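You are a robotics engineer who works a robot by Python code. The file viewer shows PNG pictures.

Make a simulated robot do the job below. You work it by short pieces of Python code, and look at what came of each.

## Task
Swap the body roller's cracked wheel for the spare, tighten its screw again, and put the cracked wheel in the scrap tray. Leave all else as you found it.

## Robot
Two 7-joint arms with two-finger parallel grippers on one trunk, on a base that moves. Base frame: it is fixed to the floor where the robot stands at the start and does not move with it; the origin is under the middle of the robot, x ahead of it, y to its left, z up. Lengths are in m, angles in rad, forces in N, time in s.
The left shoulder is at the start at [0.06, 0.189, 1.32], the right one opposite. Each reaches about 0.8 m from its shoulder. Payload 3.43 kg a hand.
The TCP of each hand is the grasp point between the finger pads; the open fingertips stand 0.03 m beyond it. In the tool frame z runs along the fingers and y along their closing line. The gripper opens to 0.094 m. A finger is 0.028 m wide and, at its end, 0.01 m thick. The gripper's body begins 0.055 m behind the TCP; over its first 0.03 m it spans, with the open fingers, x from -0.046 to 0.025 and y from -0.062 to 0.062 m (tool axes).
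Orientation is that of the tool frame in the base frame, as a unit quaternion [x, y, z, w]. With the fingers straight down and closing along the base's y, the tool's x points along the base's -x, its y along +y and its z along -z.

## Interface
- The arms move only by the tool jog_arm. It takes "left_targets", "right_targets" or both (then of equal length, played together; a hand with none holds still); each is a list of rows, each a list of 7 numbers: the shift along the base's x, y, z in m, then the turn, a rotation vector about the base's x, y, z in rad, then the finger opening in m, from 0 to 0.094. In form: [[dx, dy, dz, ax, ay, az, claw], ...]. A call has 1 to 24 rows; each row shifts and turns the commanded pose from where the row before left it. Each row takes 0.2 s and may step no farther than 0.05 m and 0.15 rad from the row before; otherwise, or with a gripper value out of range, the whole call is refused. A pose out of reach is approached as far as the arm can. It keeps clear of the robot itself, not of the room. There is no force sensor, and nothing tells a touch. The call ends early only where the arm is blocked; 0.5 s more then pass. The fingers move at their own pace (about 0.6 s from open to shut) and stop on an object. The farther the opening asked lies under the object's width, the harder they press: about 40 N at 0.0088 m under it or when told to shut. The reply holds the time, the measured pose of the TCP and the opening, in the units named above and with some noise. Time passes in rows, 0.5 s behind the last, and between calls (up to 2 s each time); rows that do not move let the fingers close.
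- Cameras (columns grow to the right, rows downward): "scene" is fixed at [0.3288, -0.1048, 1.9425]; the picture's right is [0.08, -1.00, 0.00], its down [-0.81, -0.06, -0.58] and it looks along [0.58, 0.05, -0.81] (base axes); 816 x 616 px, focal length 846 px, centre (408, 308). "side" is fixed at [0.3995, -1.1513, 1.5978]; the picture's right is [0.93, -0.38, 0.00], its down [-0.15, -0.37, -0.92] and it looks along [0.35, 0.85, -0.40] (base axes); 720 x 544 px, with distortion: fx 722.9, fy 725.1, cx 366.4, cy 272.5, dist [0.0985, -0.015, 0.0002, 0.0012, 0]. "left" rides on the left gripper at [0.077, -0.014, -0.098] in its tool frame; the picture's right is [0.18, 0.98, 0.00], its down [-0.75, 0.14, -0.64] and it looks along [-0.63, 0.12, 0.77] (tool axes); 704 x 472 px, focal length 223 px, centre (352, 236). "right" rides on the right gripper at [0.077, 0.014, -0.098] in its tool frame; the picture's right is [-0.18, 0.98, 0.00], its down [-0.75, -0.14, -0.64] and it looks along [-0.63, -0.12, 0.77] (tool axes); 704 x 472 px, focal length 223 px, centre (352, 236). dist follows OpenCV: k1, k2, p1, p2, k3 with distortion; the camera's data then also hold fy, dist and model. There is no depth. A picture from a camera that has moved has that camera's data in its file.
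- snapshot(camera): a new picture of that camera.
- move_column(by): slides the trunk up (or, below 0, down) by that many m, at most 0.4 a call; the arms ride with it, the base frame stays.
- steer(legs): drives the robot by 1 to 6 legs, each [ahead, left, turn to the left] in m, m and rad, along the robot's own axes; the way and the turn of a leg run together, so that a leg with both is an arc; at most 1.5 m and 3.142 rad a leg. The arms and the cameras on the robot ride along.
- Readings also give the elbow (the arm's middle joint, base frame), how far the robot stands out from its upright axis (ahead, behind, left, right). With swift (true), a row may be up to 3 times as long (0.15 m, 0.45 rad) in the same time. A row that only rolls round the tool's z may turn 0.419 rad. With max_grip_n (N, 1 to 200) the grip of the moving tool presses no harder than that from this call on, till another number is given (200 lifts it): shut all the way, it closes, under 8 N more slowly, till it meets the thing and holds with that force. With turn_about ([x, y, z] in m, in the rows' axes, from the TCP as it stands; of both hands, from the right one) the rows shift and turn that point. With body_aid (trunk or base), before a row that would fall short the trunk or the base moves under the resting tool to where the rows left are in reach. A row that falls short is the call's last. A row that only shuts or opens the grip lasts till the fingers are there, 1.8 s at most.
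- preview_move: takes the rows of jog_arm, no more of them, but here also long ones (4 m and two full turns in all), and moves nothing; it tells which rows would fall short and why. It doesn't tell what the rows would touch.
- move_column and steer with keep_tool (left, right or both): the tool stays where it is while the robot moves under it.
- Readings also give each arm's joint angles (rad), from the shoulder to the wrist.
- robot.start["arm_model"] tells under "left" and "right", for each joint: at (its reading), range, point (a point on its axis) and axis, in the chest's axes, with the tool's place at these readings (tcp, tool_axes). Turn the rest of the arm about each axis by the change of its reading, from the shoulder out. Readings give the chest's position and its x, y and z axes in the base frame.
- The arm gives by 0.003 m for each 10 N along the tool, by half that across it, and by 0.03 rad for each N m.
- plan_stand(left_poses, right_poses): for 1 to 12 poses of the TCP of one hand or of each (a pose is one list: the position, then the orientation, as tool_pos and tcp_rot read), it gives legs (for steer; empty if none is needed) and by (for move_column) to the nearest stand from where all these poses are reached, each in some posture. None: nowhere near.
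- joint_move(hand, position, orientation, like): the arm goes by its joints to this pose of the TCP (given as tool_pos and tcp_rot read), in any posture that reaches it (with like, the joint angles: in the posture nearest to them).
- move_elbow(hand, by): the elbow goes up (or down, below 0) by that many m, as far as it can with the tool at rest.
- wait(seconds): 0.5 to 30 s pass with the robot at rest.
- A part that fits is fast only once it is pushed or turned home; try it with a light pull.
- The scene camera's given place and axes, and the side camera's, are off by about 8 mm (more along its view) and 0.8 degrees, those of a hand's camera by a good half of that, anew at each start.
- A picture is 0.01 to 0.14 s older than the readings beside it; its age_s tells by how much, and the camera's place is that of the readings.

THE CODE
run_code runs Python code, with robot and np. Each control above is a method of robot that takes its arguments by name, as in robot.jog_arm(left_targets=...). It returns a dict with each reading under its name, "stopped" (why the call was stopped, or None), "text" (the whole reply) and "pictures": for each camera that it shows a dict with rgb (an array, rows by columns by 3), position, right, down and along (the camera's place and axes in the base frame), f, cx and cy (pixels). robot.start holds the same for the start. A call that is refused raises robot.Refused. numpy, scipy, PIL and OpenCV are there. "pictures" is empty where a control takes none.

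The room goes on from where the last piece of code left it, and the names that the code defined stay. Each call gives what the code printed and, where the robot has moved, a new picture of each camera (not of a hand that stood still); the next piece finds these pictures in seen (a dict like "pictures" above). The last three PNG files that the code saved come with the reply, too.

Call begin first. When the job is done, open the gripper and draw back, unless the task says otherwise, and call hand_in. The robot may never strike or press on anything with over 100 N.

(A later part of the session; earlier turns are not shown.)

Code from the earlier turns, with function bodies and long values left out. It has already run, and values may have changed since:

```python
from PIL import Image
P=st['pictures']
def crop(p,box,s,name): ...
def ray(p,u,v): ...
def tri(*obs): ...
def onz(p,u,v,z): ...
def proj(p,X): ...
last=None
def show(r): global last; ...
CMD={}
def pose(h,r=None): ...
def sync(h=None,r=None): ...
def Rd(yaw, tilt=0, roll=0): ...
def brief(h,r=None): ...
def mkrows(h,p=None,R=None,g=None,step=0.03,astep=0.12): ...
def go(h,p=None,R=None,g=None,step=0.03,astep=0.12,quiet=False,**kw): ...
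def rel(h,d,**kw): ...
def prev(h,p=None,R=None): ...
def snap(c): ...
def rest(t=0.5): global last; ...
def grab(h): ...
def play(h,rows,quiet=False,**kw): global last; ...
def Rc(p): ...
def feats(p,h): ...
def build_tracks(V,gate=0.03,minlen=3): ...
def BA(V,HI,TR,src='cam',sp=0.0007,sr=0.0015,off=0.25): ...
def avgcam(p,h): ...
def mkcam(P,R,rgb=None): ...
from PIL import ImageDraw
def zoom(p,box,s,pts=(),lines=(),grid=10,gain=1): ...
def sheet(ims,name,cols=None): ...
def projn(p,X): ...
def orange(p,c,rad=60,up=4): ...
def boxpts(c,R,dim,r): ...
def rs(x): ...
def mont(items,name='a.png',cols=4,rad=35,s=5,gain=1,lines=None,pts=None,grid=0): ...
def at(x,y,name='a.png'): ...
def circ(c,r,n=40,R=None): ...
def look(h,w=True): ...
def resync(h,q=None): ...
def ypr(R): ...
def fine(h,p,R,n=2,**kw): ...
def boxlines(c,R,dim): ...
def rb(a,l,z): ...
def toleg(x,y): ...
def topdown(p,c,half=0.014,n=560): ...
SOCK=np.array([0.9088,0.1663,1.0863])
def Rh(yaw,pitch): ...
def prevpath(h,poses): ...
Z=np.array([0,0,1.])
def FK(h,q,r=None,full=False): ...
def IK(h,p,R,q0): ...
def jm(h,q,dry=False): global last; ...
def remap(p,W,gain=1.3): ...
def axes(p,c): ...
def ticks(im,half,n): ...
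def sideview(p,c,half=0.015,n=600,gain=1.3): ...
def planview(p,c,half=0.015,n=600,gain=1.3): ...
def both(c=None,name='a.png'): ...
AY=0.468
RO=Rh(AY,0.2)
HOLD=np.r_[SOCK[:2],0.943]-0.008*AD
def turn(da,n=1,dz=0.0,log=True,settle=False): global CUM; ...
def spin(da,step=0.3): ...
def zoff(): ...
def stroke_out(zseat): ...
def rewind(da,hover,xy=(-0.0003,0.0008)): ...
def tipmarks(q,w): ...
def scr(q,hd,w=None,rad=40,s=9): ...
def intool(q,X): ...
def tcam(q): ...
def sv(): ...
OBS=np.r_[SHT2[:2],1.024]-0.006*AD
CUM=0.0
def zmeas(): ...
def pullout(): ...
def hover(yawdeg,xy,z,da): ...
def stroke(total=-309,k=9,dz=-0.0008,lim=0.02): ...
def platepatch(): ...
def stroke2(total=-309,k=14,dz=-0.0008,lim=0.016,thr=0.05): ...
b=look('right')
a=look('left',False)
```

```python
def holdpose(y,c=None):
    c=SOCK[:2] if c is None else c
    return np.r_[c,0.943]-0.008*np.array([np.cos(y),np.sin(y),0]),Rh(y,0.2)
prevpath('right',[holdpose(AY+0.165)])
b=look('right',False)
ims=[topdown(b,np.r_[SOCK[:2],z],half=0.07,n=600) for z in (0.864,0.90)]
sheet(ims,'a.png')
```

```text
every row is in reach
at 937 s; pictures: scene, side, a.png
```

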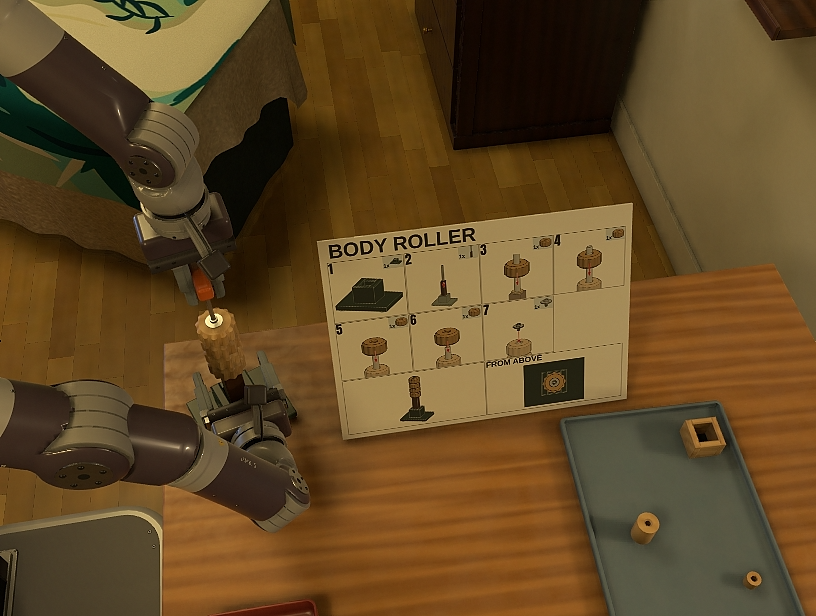

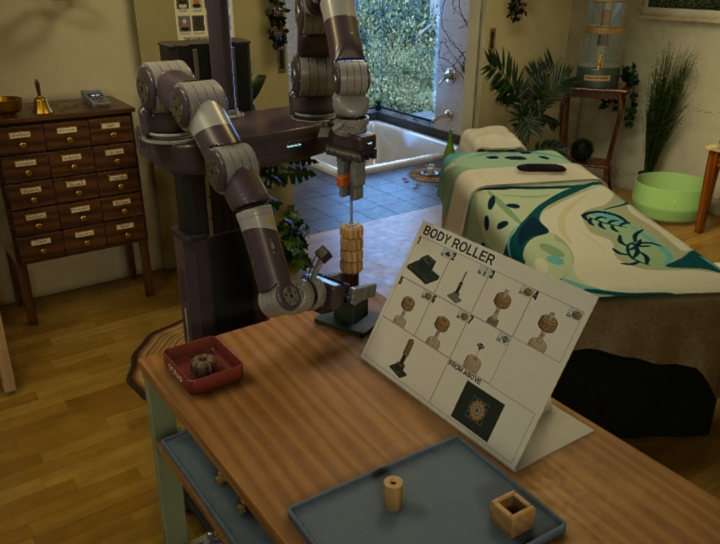

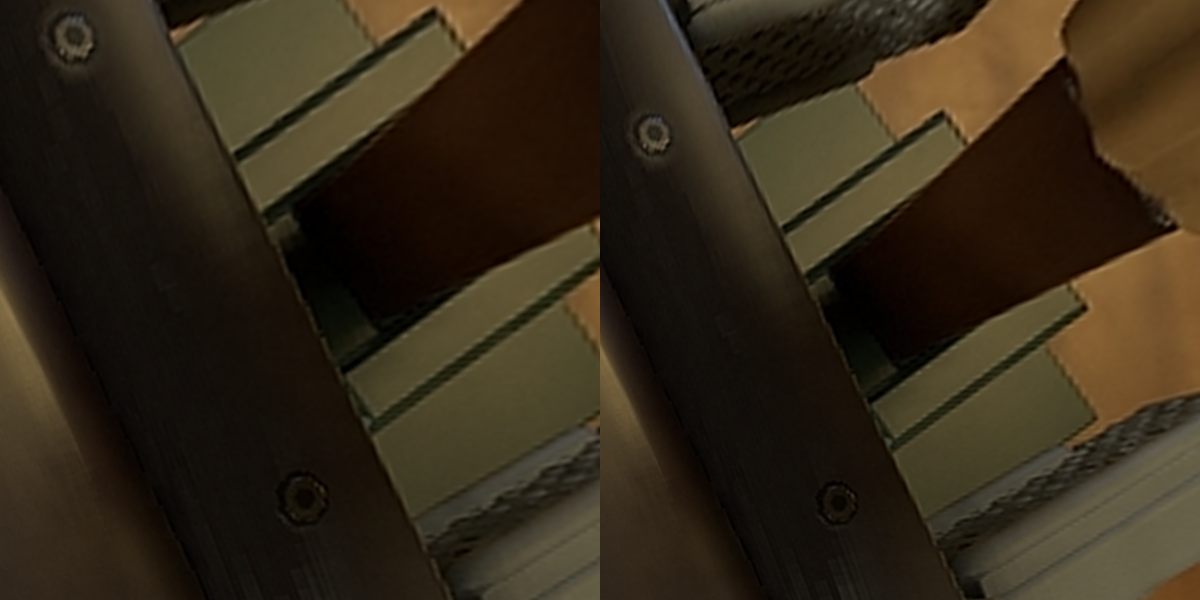

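```python
Y2=0.615
p,R=holdpose(Y2)
resync('right',b)
fine('right',p,R,step=0.01,astep=0.05)
go('right',g=0.04,quiet=True);rest(0.5)
go('right',g=0.0,max_grip_n=8);rest(1.2)
print(last['right_gripper_width'])
go('right',g=0.0,max_grip_n=200);rest(0.8)
print(last['right_gripper_width'])
b=look('right',False);a=look('left',False)
print('R',b['tp'],p,ypr(b['tR']),'L',np.round((a['tp']-SOCK)*1e3,1),ypr(a['tR']))
sheet([planview(a,SOCK),topdown(b,np.r_[SOCK[:2],0.90],half=0.07,n=600)],'a.png')
```

```text
right at [0.9024 0.1627 0.9439] err [0.1 1.  0.9] yaw,lean [-2.5275  0.8015  0.5645]
right t 942.5 p [0.9036 0.1637 0.9447] err mm [1.3 2.  1.7] rot err [-0.     0.004 -0.   ] w 0.0305 j [-0.038, 1.827, 0.194, 0.468, -1.963, -1.607, -2.531] 
0.0305
right t 944.4 p [0.9035 0.1637 0.9447] err mm [1.2 2.  1.7] rot err [-0.002  0.     0.   ] w 0.03 j [-0.038, 1.838, 0.185, 0.459, -1.965, -1.613, -2.529] 
0.03
R [0.9021 0.1632 0.9436] [0.9023 0.1617 0.943 ] [-2.516   0.7985  0.5668] L [ 1.   1.7 81.5] [ 0.4487 -0.0007 -0.0009]
at 945 s; pictures: scene, right, side, a.png
```

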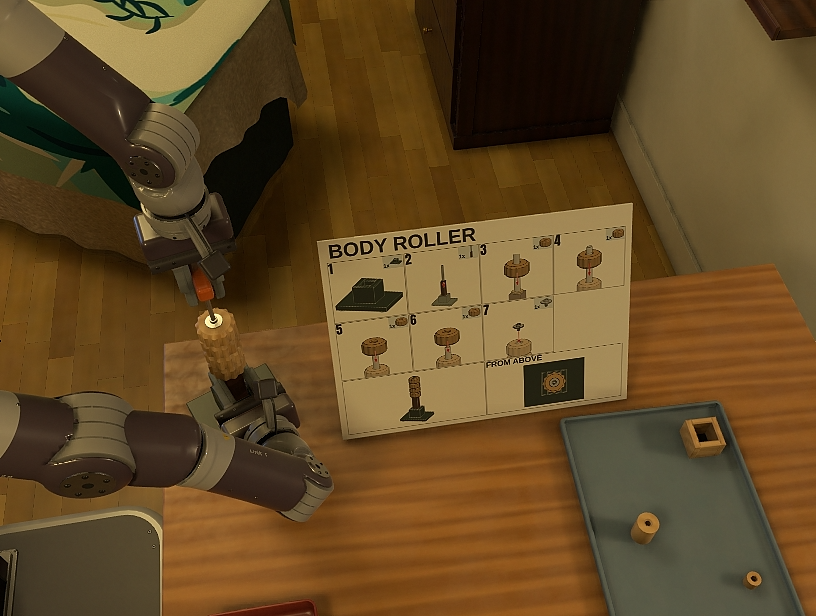

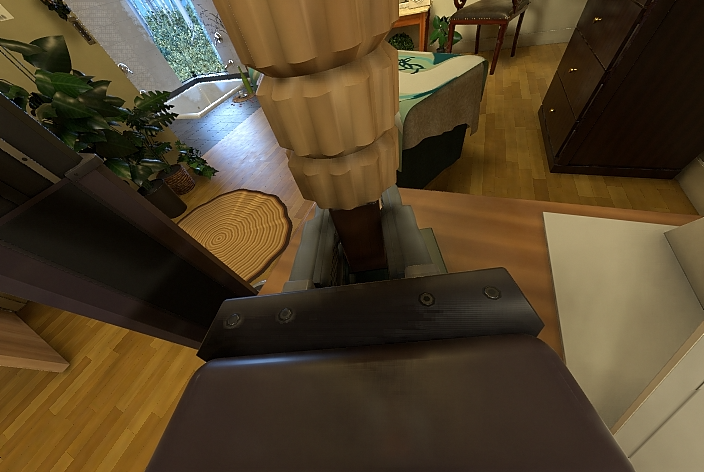

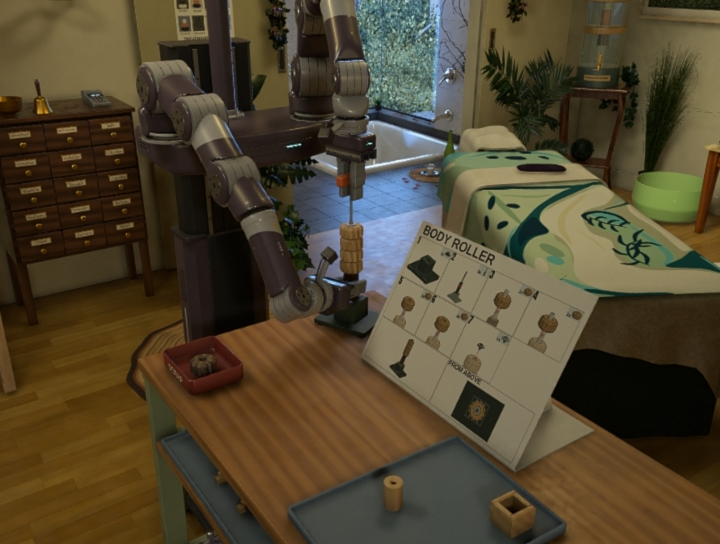

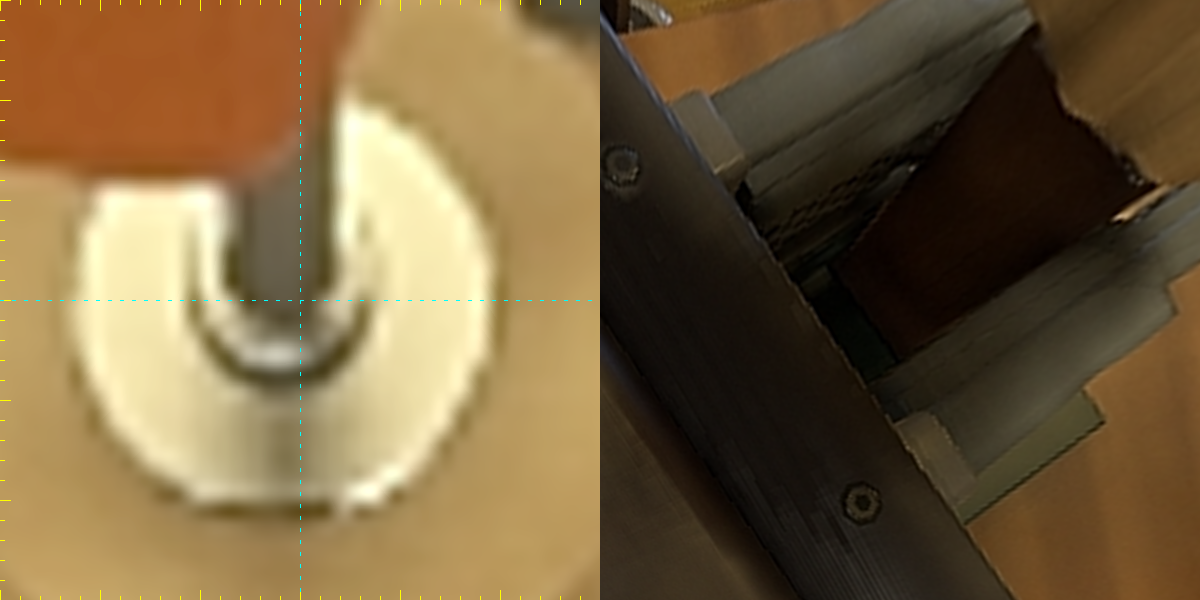

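```python
LOG=[]
def tstep(da=-0.04):
    e=turn(da,settle=True)
    LOG.append((CUM,e));return e
CUM=0.0
es=[tstep(-0.04) for i in range(3)]
base=np.mean(es);print('base',base)
for i in range(14):
    e=tstep(-0.04)
    if e-base>0.018: print('limit');break
```

```text
cum -2.3 lagL 0.010 j1+j7 1.749 dz 0.9 xy [1.  1.1] wL 0.0216 | rotR 0.003 wR 0.0300
cum -4.6 lagL 0.007 j1+j7 1.704 dz 0.9 xy [0.7 0.9] wL 0.0216 | rotR 0.003 wR 0.0300
cum -6.9 lagL 0.007 j1+j7 1.663 dz 0.9 xy [1.  1.4] wL 0.0216 | rotR -0.006 wR 0.0300
base 0.007756523539625402
cum -9.2 lagL 0.014 j1+j7 1.634 dz 0.9 xy [0.6 1.2] wL 0.0216 | rotR -0.007 wR 0.0300
cum -11.5 lagL 0.010 j1+j7 1.587 dz 0.9 xy [0.5 1.1] wL 0.0216 | rotR -0.011 wR 0.0300
cum -13.8 lagL 0.005 j1+j7 1.545 dz 2.0 xy [0.5 1.7] wL 0.0216 | rotR -0.007 wR 0.0300
cum -16.0 lagL 0.005 j1+j7 1.506 dz 2.0 xy [0.  1.6] wL 0.0216 | rotR -0.010 wR 0.0300
cum -18.3 lagL 0.001 j1+j7 1.459 dz 2.0 xy [1.  1.7] wL 0.0216 | rotR -0.010 wR 0.0300
cum -20.6 lagL 0.003 j1+j7 1.421 dz 2.1 xy [0.4 1.6] wL 0.0216 | rotR -0.010 wR 0.0300
cum -22.9 lagL 0.003 j1+j7 1.386 dz 2.1 xy [0.  1.7] wL 0.0216 | rotR -0.010 wR 0.0300
cum -25.2 lagL 0.009 j1+j7 1.346 dz 2.1 xy [0.6 1.8] wL 0.0216 | rotR -0.010 wR 0.0300
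cum -27.5 lagL 0.003 j1+j7 1.305 dz 2.1 xy [0.9 1.9] wL 0.0216 | rotR -0.009 wR 0.0300
cum -29.8 lagL 0.007 j1+j7 1.262 dz 2.2 xy [0.7 1.9] wL 0.0216 | rotR -0.010 wR 0.0300
cum -32.1 lagL 0.003 j1+j7 1.222 dz 2.2 xy [0.4 2. ] wL 0.0216 | rotR -0.006 wR 0.0300
cum -34.4 lagL 0.005 j1+j7 1.185 dz 2.2 xy [0.4 2.1] wL 0.0216 | rotR -0.006 wR 0.0300
cum -36.7 lagL 0.001 j1+j7 1.142 dz 2.3 xy [0.6 2.2] wL 0.0216 | rotR -0.003 wR 0.0300
cum -39.0 lagL 0.000 j1+j7 1.098 dz 2.3 xy [0.6 2.1] wL 0.0214 | rotR -0.001 wR 0.0300
at 962 s; pictures: scene, left, side
```

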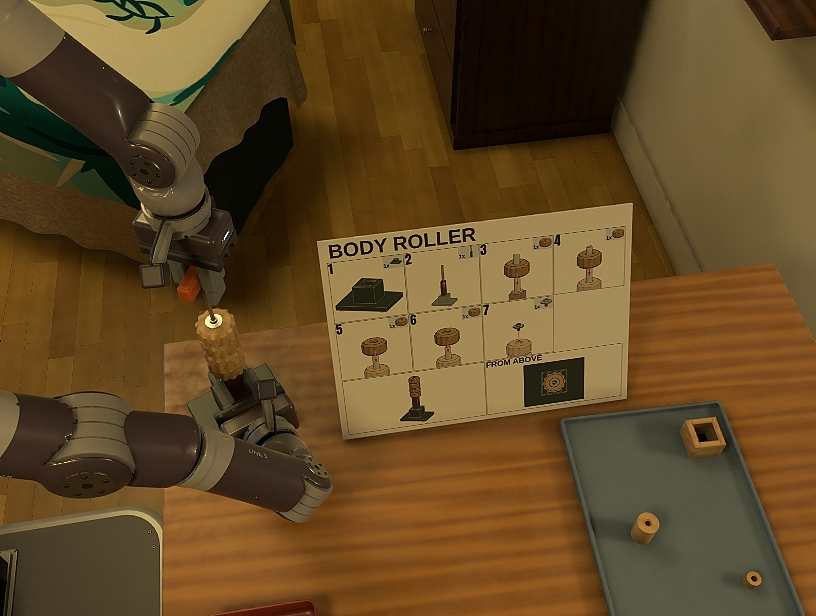

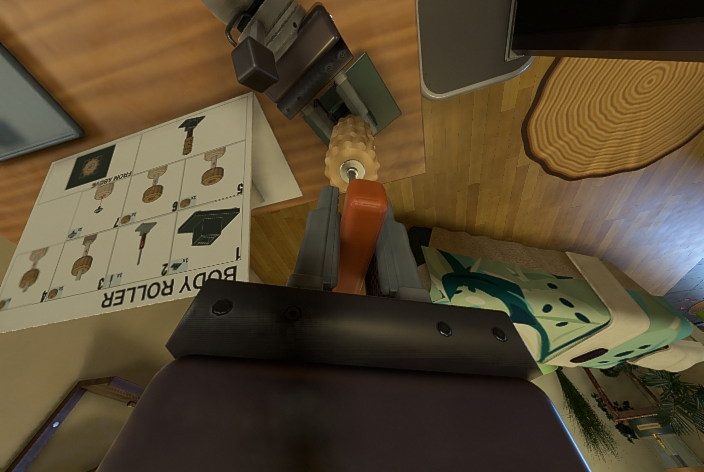

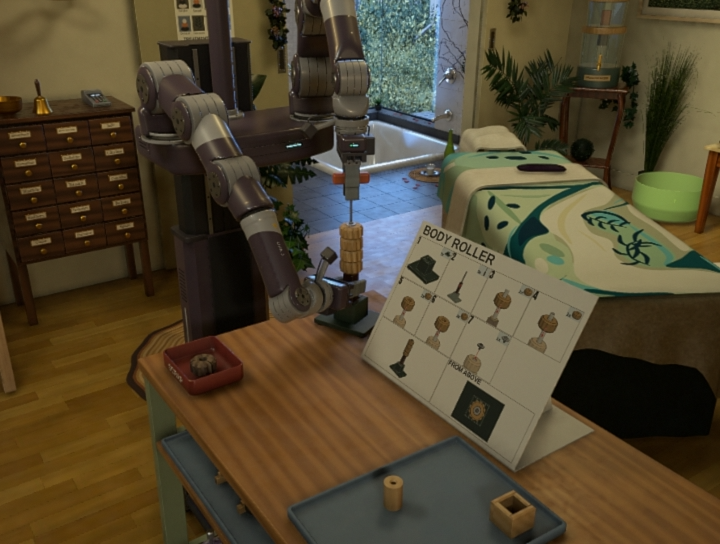

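```python
for i in range(30):
    e=turn(-0.06,dz=-0.00001,settle=True);LOG.append((CUM,e))
    if e>0.019: print('limit');break
a=look('left');print(np.round((a['tp']-SOCK)*1e3,1),last['left_joint angles'][6])
sheet([planview(a,SOCK)],'a.png')
```

```text
cum -42.4 lagL -0.008 j1+j7 1.032 dz 2.4 xy [0.4 1.9] wL 0.0214 | rotR -0.000 wR 0.0300
cum -45.8 lagL -0.011 j1+j7 0.967 dz 2.4 xy [0.8 1.7] wL 0.0214 | rotR 0.003 wR 0.0300
cum -49.3 lagL -0.012 j1+j7 0.908 dz 0.4 xy [0.4 2.3] wL 0.0214 | rotR 0.002 wR 0.0300
cum -52.7 lagL -0.012 j1+j7 0.848 dz 0.4 xy [0. 2.] wL 0.0214 | rotR 0.003 wR 0.0300
cum -56.1 lagL -0.005 j1+j7 0.796 dz 1.8 xy [-0.3  0.8] wL 0.0214 | rotR -0.001 wR 0.0300
cum -59.6 lagL -0.004 j1+j7 0.731 dz 1.6 xy [-0.1  0.6] wL 0.0214 | rotR -0.001 wR 0.0300
cum -63.0 lagL 0.003 j1+j7 0.683 dz 1.5 xy [-0.3  0.5] wL 0.0214 | rotR -0.001 wR 0.0300
cum -66.5 lagL 0.008 j1+j7 0.629 dz 1.1 xy [0.3 1.1] wL 0.0214 | rotR -0.002 wR 0.0300
cum -69.9 lagL 0.008 j1+j7 0.569 dz 1.1 xy [0.  0.8] wL 0.0214 | rotR 0.002 wR 0.0300
cum -73.3 lagL 0.003 j1+j7 0.506 dz 1.1 xy [-0.1  0.5] wL 0.0214 | rotR 0.002 wR 0.0300
cum -76.8 lagL 0.008 j1+j7 0.449 dz 1.2 xy [0.4 1.4] wL 0.0214 | rotR -0.003 wR 0.0300
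cum -80.2 lagL 0.017 j1+j7 0.394 dz 1.2 xy [0.2 1.8] wL 0.0214 | rotR -0.007 wR 0.0300
cum -83.7 lagL 0.019 j1+j7 0.337 dz 1.2 xy [0.1 1.9] wL 0.0214 | rotR -0.010 wR 0.0300
cum -87.1 lagL 0.021 j1+j7 0.279 dz 1.3 xy [0.2 2. ] wL 0.0213 | rotR -0.007 wR 0.0300
limit
[ 0.4  2.3 82.1] 0.67
at 977 s; pictures: scene, left, side, a.png
```

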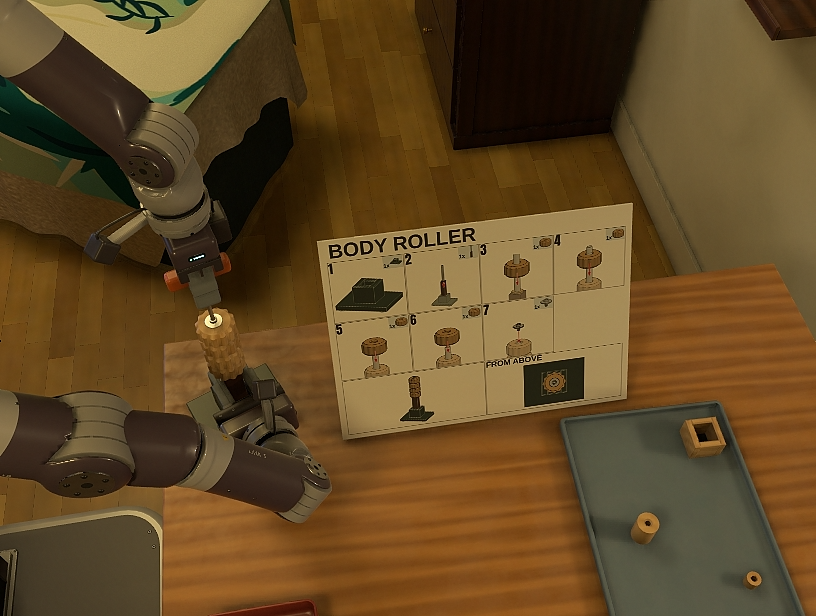

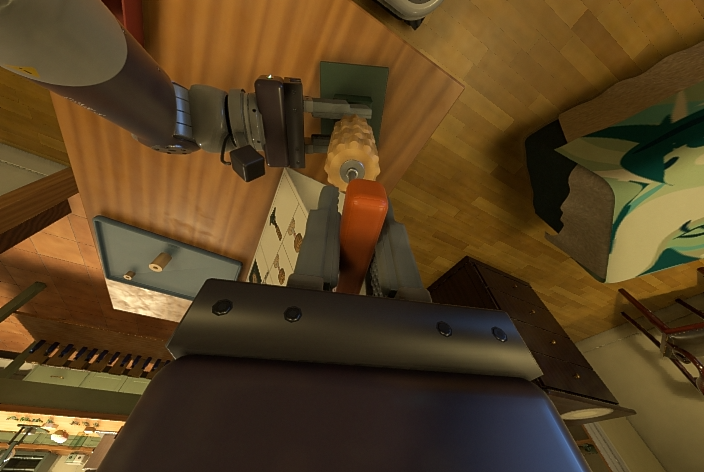

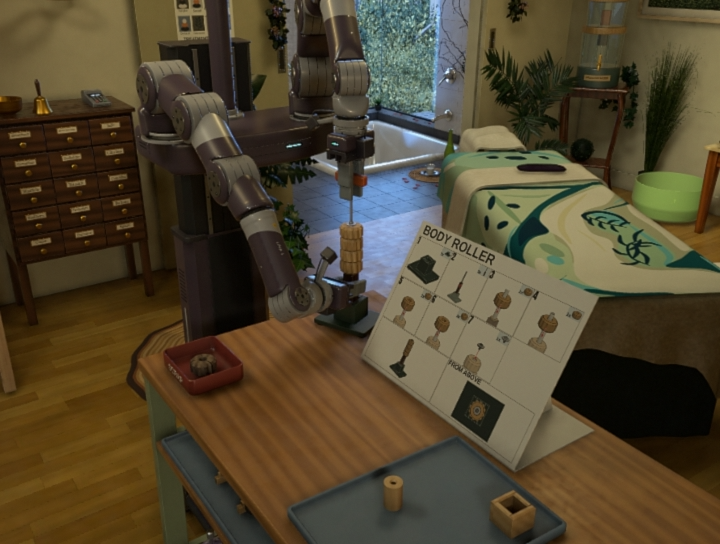

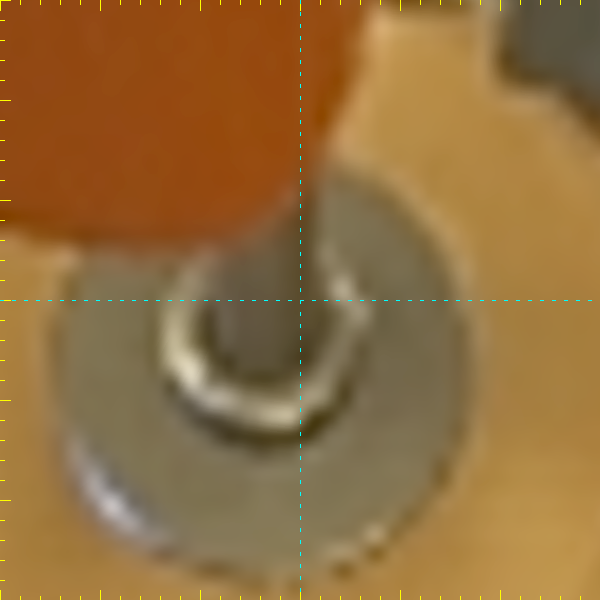

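```python
for i in range(5):
    e=turn(0.062,settle=True)
rel('left',[0,0,-0.003],step=0.001,quiet=True)
turn(0.0,settle=True)
a=look('left');print(np.round((a['tp']-SOCK)*1e3,1),last['left_joint angles'][6],np.degrees(ypr(a['tR'])[0]))
sheet([planview(a,SOCK)],'a.png')
```

```text
cum -83.5 lagL 0.011 j1+j7 0.334 dz 1.3 xy [-0.3  2. ] wL 0.0213 | rotR -0.007 wR 0.0300
cum -80.0 lagL 0.008 j1+j7 0.393 dz 1.3 xy [-0.4  1.8] wL 0.0213 | rotR -0.003 wR 0.0300
cum -76.4 lagL 0.002 j1+j7 0.446 dz 1.3 xy [0.5 1.7] wL 0.0213 | rotR -0.000 wR 0.0300
cum -72.9 lagL 0.006 j1+j7 0.508 dz 1.3 xy [0.6 1.5] wL 0.0213 | rotR -0.000 wR 0.0300
cum -69.3 lagL 0.001 j1+j7 0.569 dz 1.4 xy [0.3 1.3] wL 0.0213 | rotR -0.001 wR 0.0300
cum -69.3 lagL 0.001 j1+j7 0.567 dz 3.9 xy [0.5 1.1] wL 0.0213 | rotR 0.001 wR 0.0300
[ 0.8  0.9 81.5] 0.958 -43.76251639209228
at 984 s; pictures: scene, left, side, a.png
```

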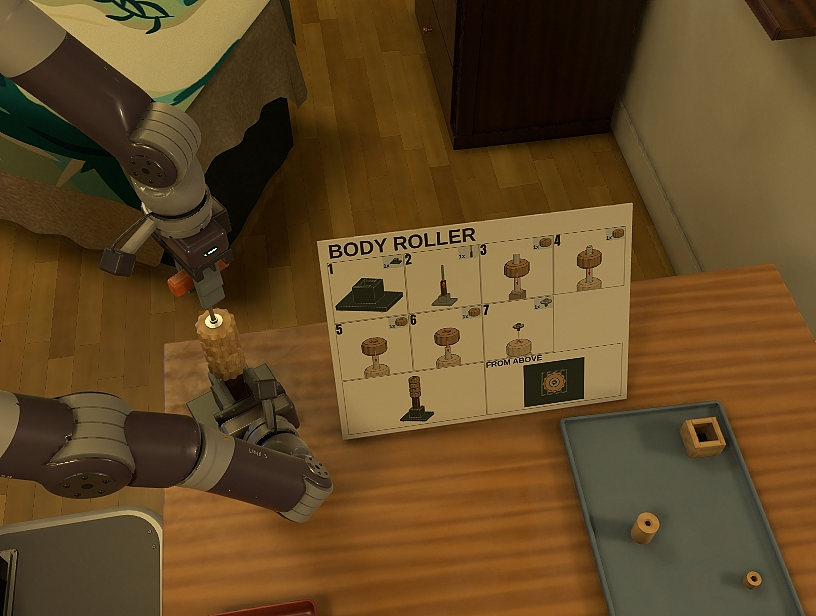

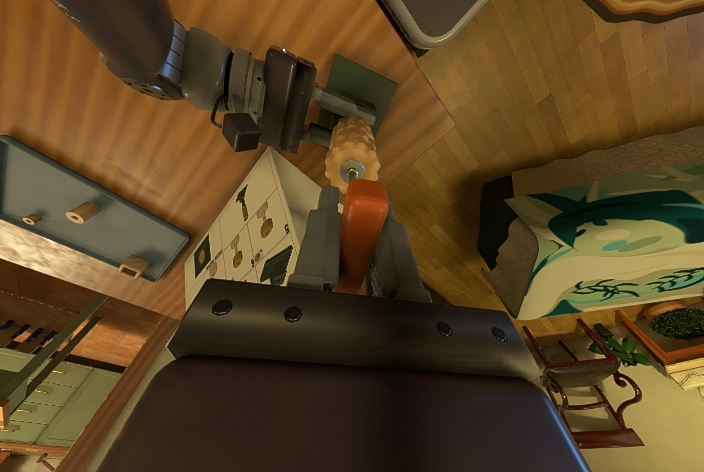

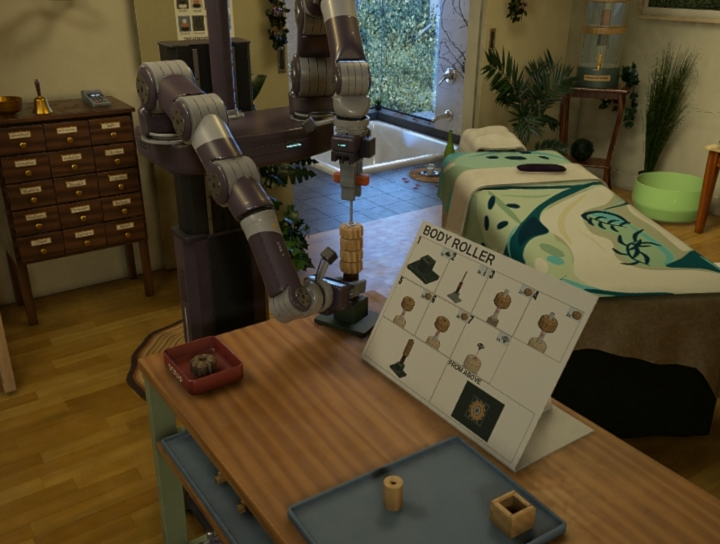

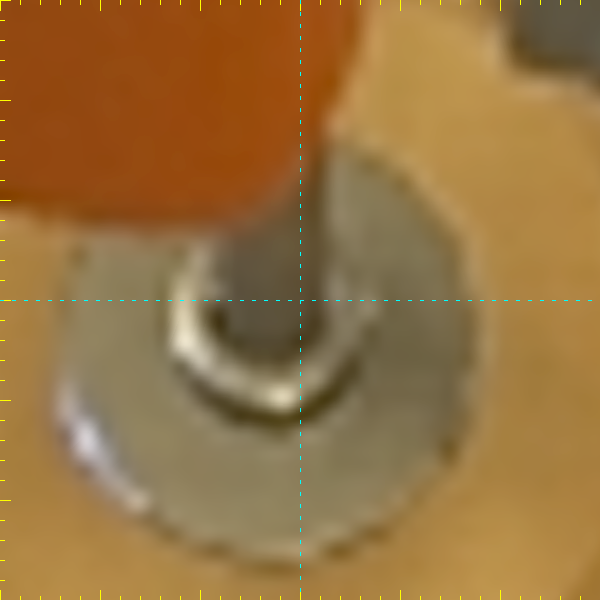

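```python
for i in range(11):
    e=turn(-0.035,settle=True)
    if e>0.036: print('limit');break
print('back')
while CUM<np.radians(-71):
    e=turn(0.052,settle=True)
```

```text
cum -71.3 lagL 0.003 j1+j7 0.534 dz 4.0 xy [0.4 0.6] wL 0.0213 | rotR -0.002 wR 0.0300
cum -73.3 lagL 0.005 j1+j7 0.499 dz 4.0 xy [0.7 0.9] wL 0.0213 | rotR -0.001 wR 0.0300
cum -75.3 lagL 0.007 j1+j7 0.467 dz 4.5 xy [0.  1.5] wL 0.0213 | rotR -0.000 wR 0.0300
cum -77.3 lagL 0.007 j1+j7 0.437 dz 4.5 xy [-0.2  1.2] wL 0.0213 | rotR -0.001 wR 0.0300
cum -79.4 lagL 0.017 j1+j7 0.406 dz 4.5 xy [0.2 1. ] wL 0.0213 | rotR -0.006 wR 0.0300
cum -81.4 lagL 0.017 j1+j7 0.373 dz 4.5 xy [0.1 1.3] wL 0.0213 | rotR -0.007 wR 0.0300
cum -83.4 lagL 0.020 j1+j7 0.344 dz 4.5 xy [-0.1  1.4] wL 0.0213 | rotR -0.008 wR 0.0300
cum -85.4 lagL 0.018 j1+j7 0.303 dz 4.5 xy [0.3 1.3] wL 0.0215 | rotR -0.010 wR 0.0300
cum -87.4 lagL 0.024 j1+j7 0.274 dz 4.5 xy [0.5 1.2] wL 0.0215 | rotR -0.009 wR 0.0300
cum -89.4 lagL 0.018 j1+j7 0.235 dz 4.5 xy [0.1 1.2] wL 0.0215 | rotR -0.008 wR 0.0300
cum -91.4 lagL 0.014 j1+j7 0.199 dz 4.5 xy [-0.2  1. ] wL 0.0215 | rotR -0.006 wR 0.0300
back
cum -88.4 lagL 0.011 j1+j7 0.246 dz 4.4 xy [0.9 0.6] wL 0.0215 | rotR -0.006 wR 0.0300
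cum -85.4 lagL 0.015 j1+j7 0.306 dz 4.2 xy [0.7 2.4] wL 0.0215 | rotR -0.007 wR 0.0300
cum -82.4 lagL 0.015 j1+j7 0.349 dz 3.8 xy [0.6 0.2] wL 0.0215 | rotR -0.005 wR 0.0300
cum -79.5 lagL 0.013 j1+j7 0.405 dz 3.8 xy [0.8 0.7] wL 0.0215 | rotR -0.002 wR 0.0300
cum -76.5 lagL 0.006 j1+j7 0.452 dz 3.6 xy [0.6 1.2] wL 0.0215 | rotR -0.001 wR 0.0300
cum -73.5 lagL 0.004 j1+j7 0.500 dz 3.6 xy [1.1 0.8] wL 0.0215 | rotR -0.000 wR 0.0300
cum -70.5 lagL 0.000 j1+j7 0.546 dz 3.5 xy [1.1 0.7] wL 0.0215 | rotR -0.000 wR 0.0300
at 1002 s; pictures: scene, side
```

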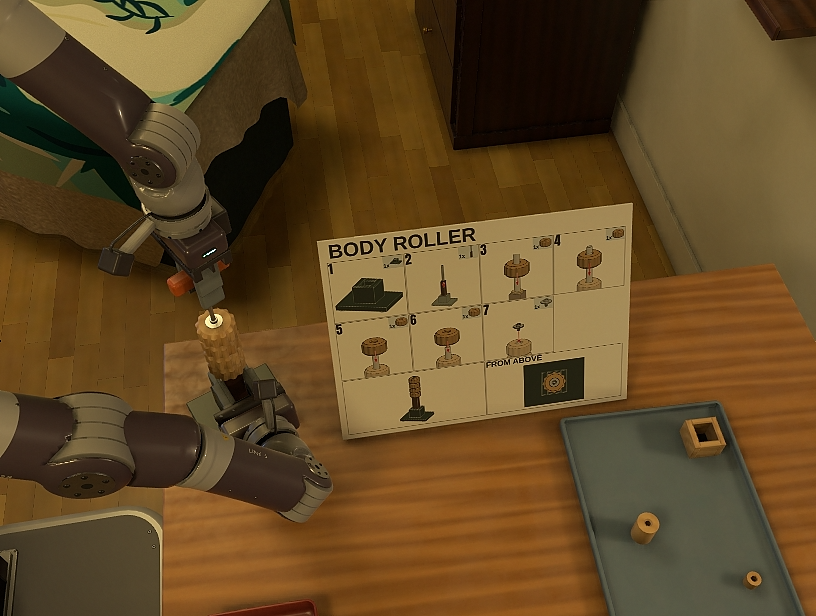

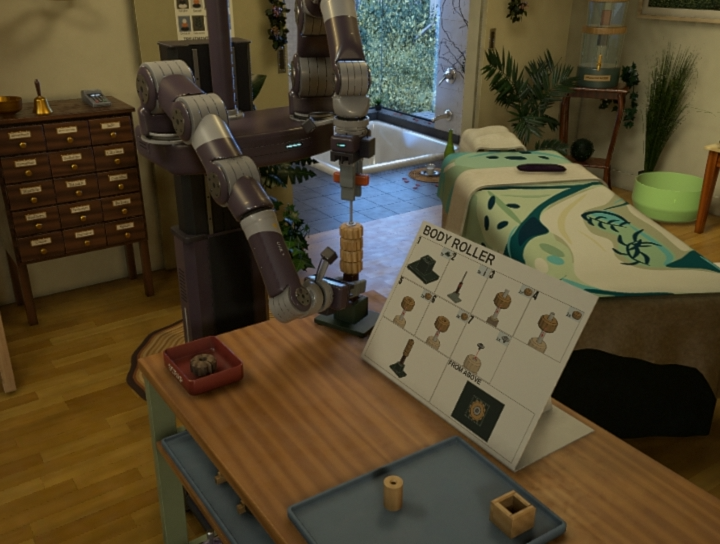

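```python
turn(np.radians(-86)-CUM,n=1,settle=True)
rest(3.0);turn(0,settle=True)
turn(np.radians(-71)-CUM,n=2,settle=True)
for i in range(6):
    e=turn(-0.035,settle=True)
turn(np.radians(-86)-CUM,n=1,settle=True)
print('back to the middle of the play')
turn(np.radians(-69)-CUM,n=3,settle=True)
```

```text
cum -86.0 lagL 0.020 j1+j7 0.297 dz 3.6 xy [0.8 0.8] wL 0.0213 | rotR -0.006 wR 0.0300
cum -86.0 lagL 0.020 j1+j7 0.297 dz 3.6 xy [0.7 0.8] wL 0.0213 | rotR -0.007 wR 0.0300
cum -71.0 lagL 0.002 j1+j7 0.540 dz 3.4 xy [0.9 0.2] wL 0.0214 | rotR -0.000 wR 0.0300
cum -73.0 lagL 0.002 j1+j7 0.504 dz 3.4 xy [1.3 0.3] wL 0.0214 | rotR -0.002 wR 0.0300
cum -75.0 lagL 0.004 j1+j7 0.469 dz 3.4 xy [0.  0.6] wL 0.0214 | rotR -0.000 wR 0.0300
cum -77.0 lagL 0.006 j1+j7 0.435 dz 3.5 xy [0.2 0.4] wL 0.0214 | rotR -0.002 wR 0.0300
cum -79.0 lagL 0.010 j1+j7 0.408 dz 3.7 xy [0.3 0.6] wL 0.0214 | rotR -0.005 wR 0.0300
cum -81.0 lagL 0.011 j1+j7 0.376 dz 3.7 xy [0.  0.6] wL 0.0214 | rotR -0.006 wR 0.0300
cum -83.0 lagL 0.017 j1+j7 0.345 dz 3.9 xy [0.7 1.4] wL 0.0214 | rotR -0.007 wR 0.0300
cum -86.0 lagL 0.022 j1+j7 0.296 dz 3.9 xy [0.9 1.3] wL 0.0218 | rotR -0.009 wR 0.0300
back to the middle of the play
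cum -69.0 lagL -0.001 j1+j7 0.571 dz 3.8 xy [1.1 1. ] wL 0.0214 | rotR 0.000 wR 0.0300
at 1017 s; pictures: scene, side
```

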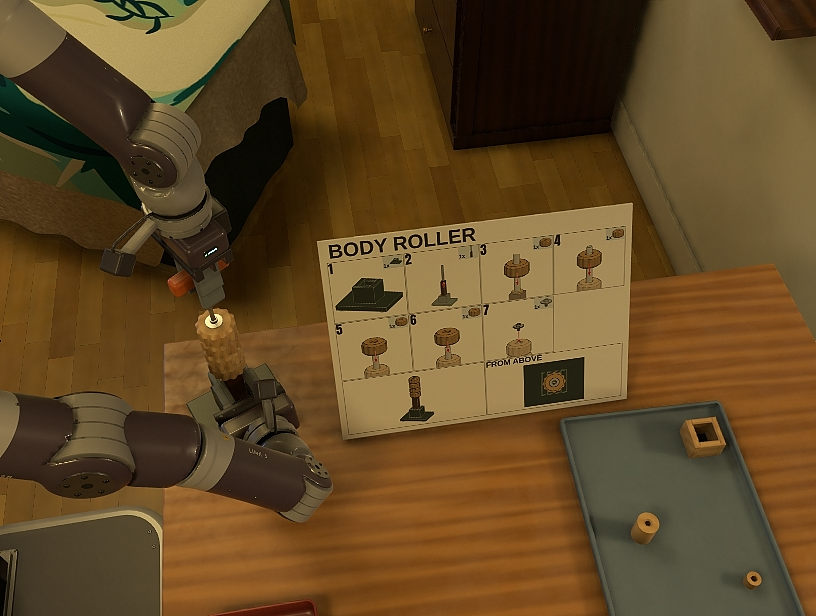

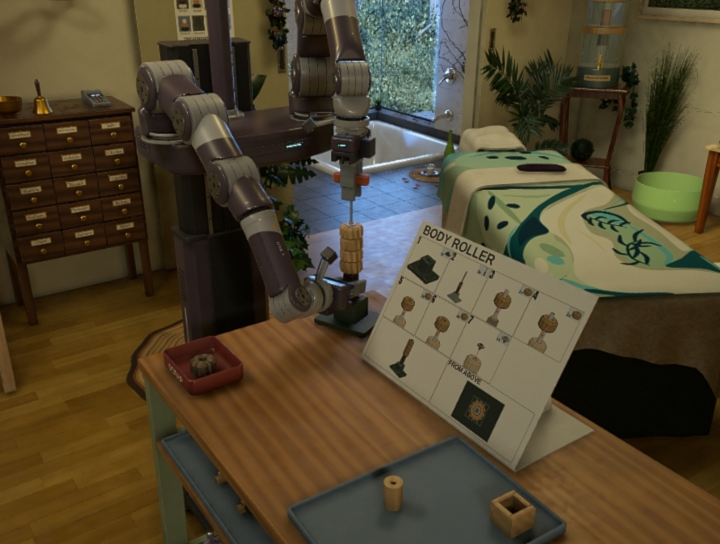

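```python
rel('left',[0,0,0.016],step=0.0015,quiet=True)
a,z=zmeas();b=look('right',False);print('z',z*1e3,'R z',b['tp'])
sheet([planview(a,SOCK)],'a.png')
```

```text
z 95.4380772982244 R z [0.9009 0.1629 0.9434]
at 1020 s; pictures: scene, left, side, a.png
```

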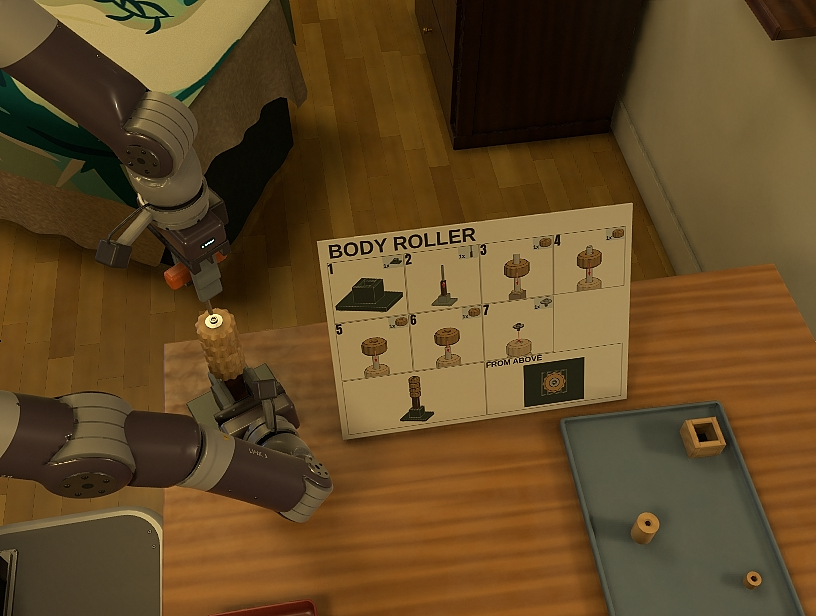

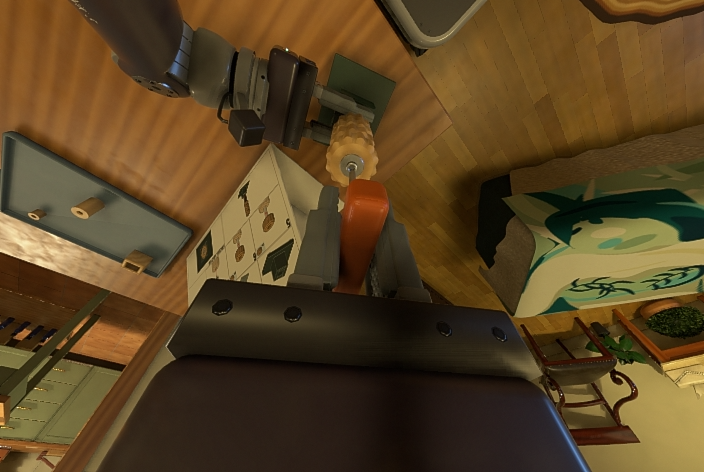

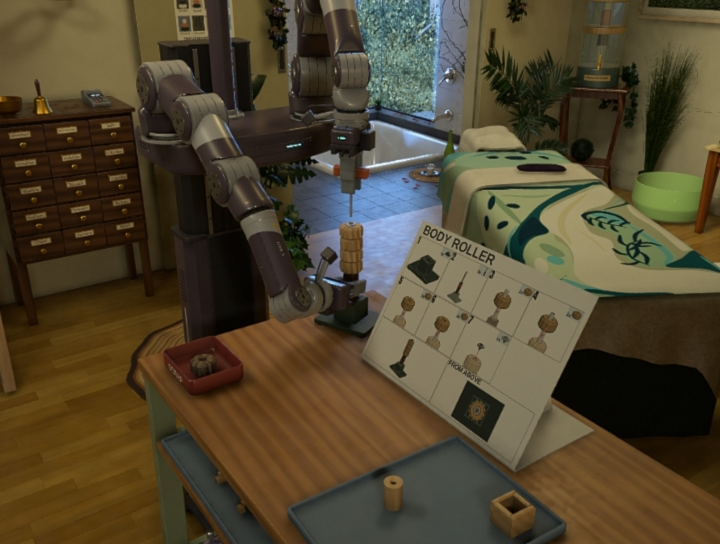

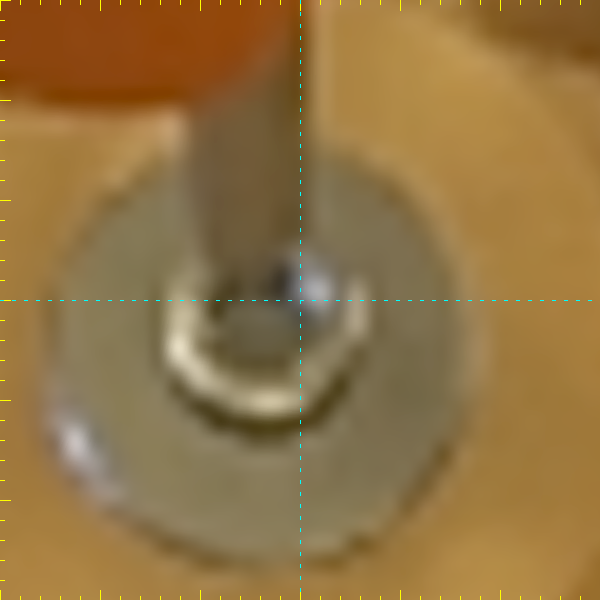

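```python
rel('left',[0,0,0.02],step=0.01,quiet=True)
ORIG=np.array([(0.9232,0.246,0.864),(0.9807,0.1307,0.864),(0.8936,0.086,0.864),(0.8361,0.2013,0.864)])
def plateview(name='a.png'):
    a=look('left');im=topdown(a,np.r_[ORIG.mean(0)],half=0.12,n=720);d=ImageDraw.Draw(im)
    c=ORIG.mean(0);q=[((p[0]-c[0])/0.24*720+360,-(p[1]-c[1])/0.24*720+360) for p in ORIG];d.line(q+q[:1],fill='cyan')
    s=snap('side');im2=zoom(s,(300,285,390,345),6,grid=0);im3=zoom(P['side'],(300,285,390,345),6,grid=0)
    o=Image.new('RGB',(1260,720));o.paste(im,(0,0));o.paste(im2,(720,0));o.paste(im3,(720,360));o.save(name)
plateview('b.png')
c0=CMD['right'][0]+0.008*np.array([np.cos(Y2),np.sin(Y2),0])
rows=[]
for y in np.linspace(Y2,AY,7)[1:]:
    p,R=holdpose(y,c0[:2]);go('right',p,R,quiet=True)
plateview('a.png')
```

```text
at 1024 s; pictures: scene, right, left, side, b.png, a.png
```

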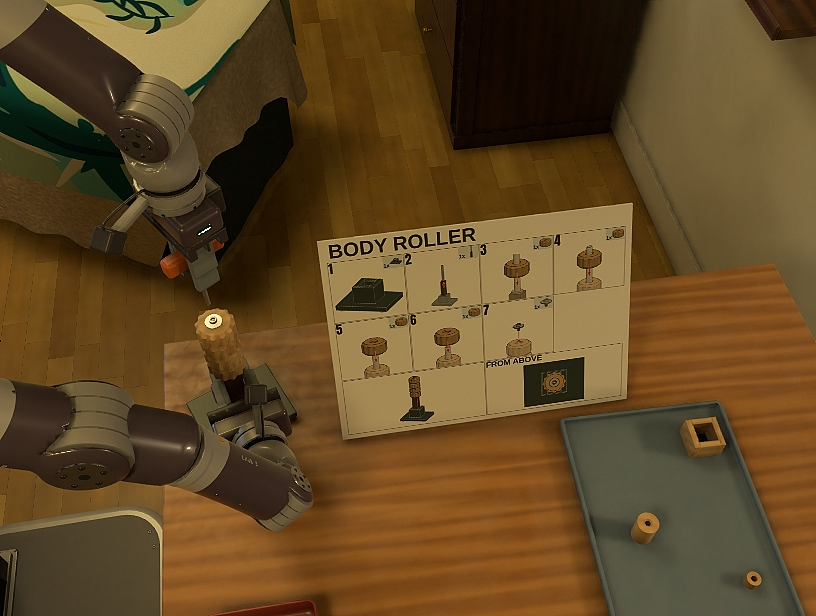

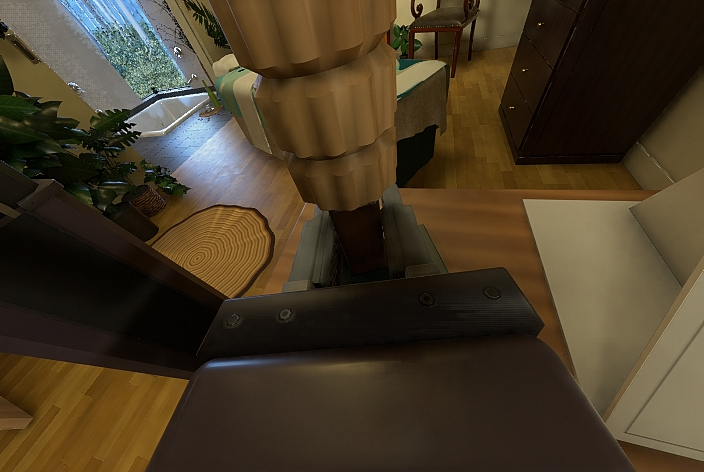

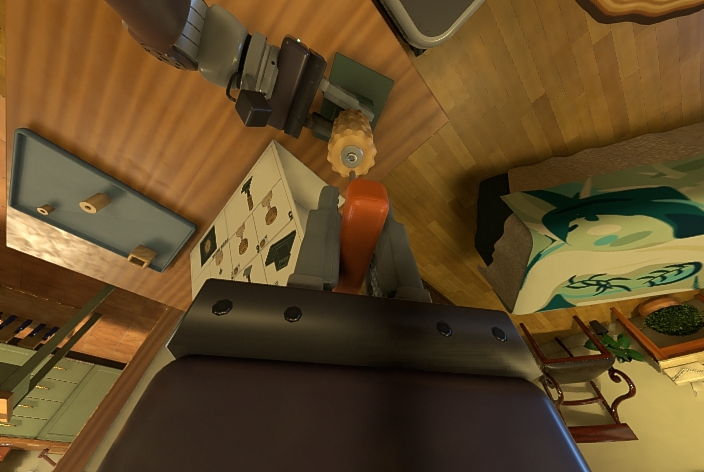

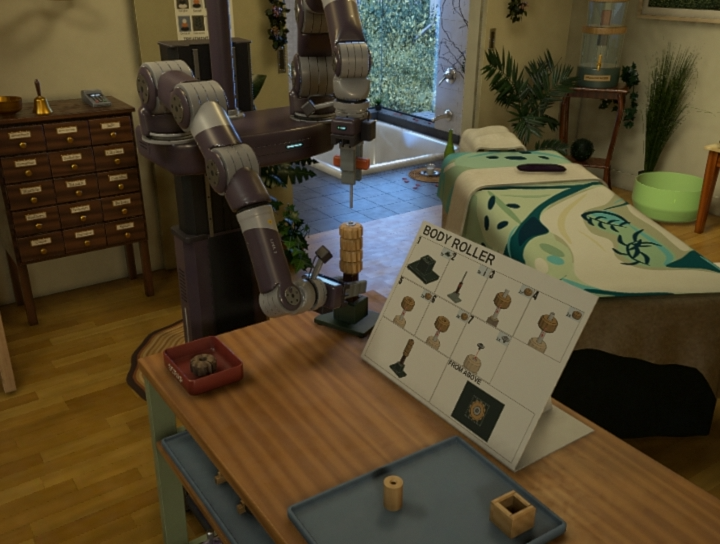

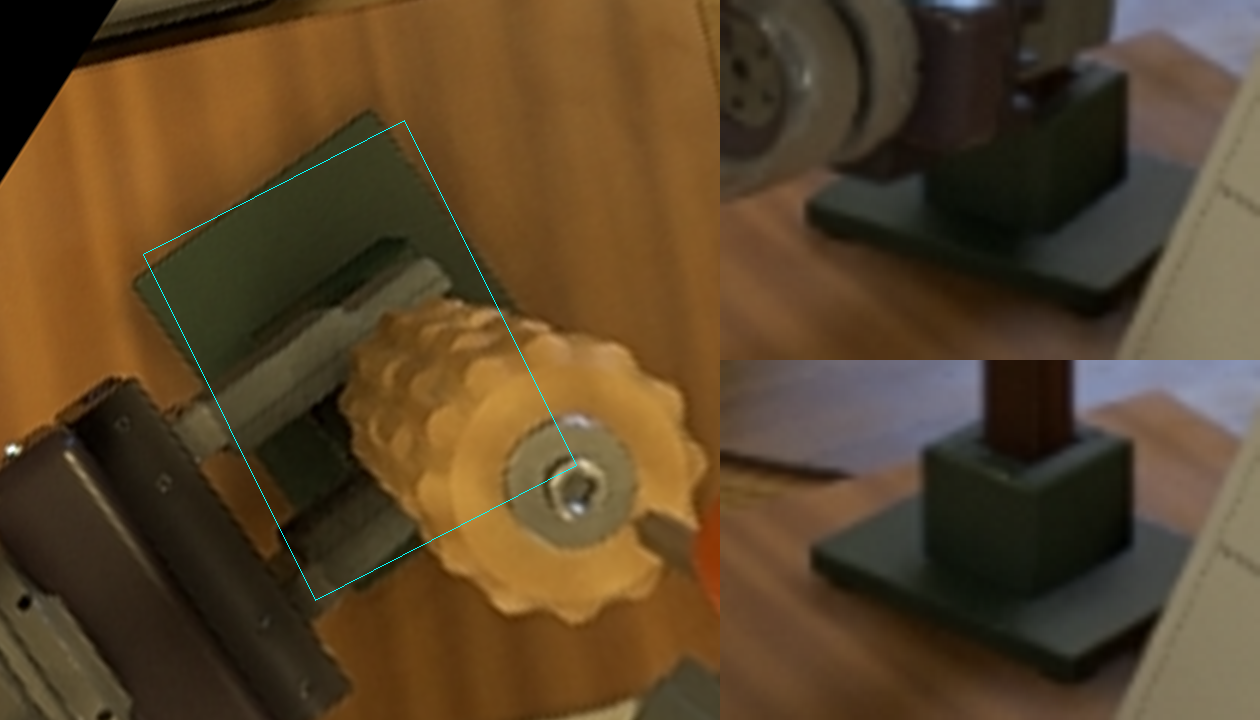

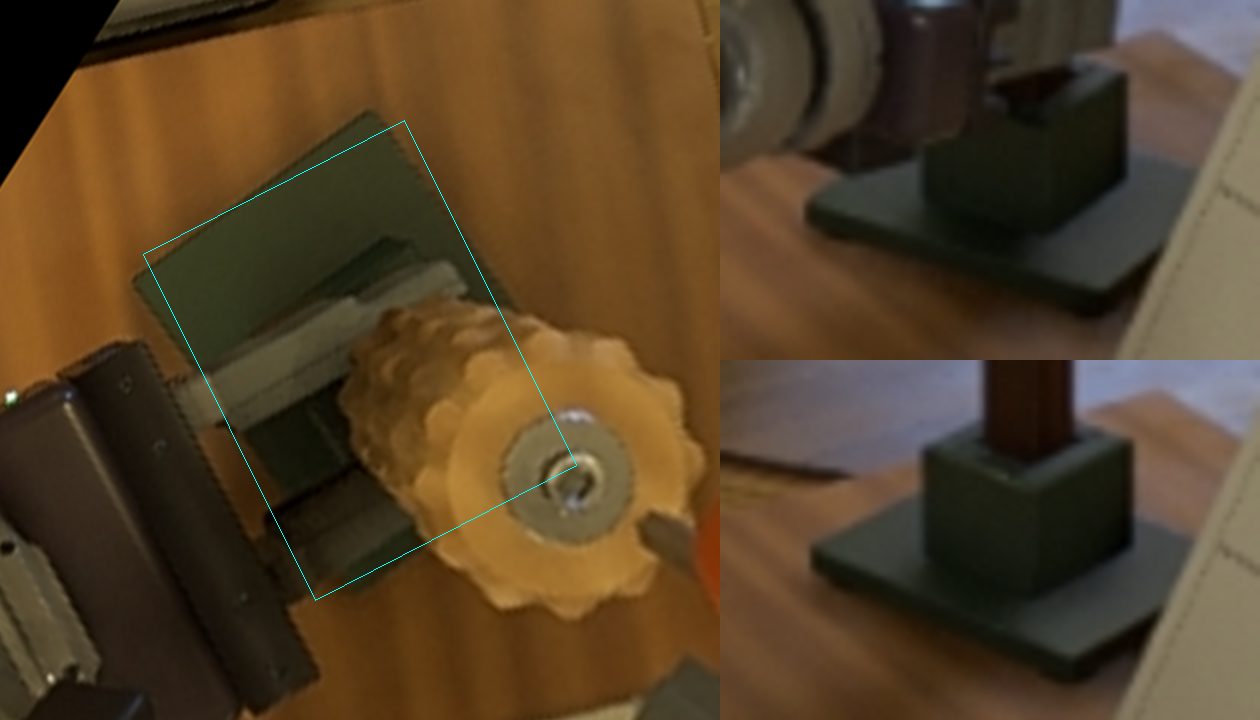

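```python
brief('right')
prevpath('right',[holdpose(AY-0.2,c0[:2])])
for y in np.linspace(AY,AY-0.09,4)[1:]:
    p,R=holdpose(y,c0[:2]);go('right',p,R)
plateview('a.png')
```

```text
right t 1024.4 p [0.9022 0.1638 0.9443] err mm [0.5 1.1 1.3] rot err [-0.003 -0.001  0.02 ] w 0.0303 j [-0.023, 1.663, 0.363, 0.604, -1.869, -1.506, -2.649] 
every row is in reach
right t 1024.9 p [0.9033 0.1649 0.9435] err mm [1.7 2.  0.5] rot err [-0.004 -0.003  0.017] w 0.0307 j [-0.019, 1.627, 0.401, 0.637, -1.838, -1.482, -2.683] 
right t 1025.5 p [0.9008 0.1652 0.9433] err mm [-0.7  2.1  0.3] rot err [-0.005  0.003  0.021] w 0.0307 j [-0.017, 1.595, 0.433, 0.665, -1.815, -1.459, -2.704] 
right t 1025.9 p [0.9011 0.1666 0.944 ] err mm [-0.3  3.3  1. ] rot err [-0.004  0.     0.022] w 0.0307 j [-0.014, 1.567, 0.463, 0.691, -1.787, -1.443, -2.73]
at 1026 s; pictures: scene, right, side, a.png
```

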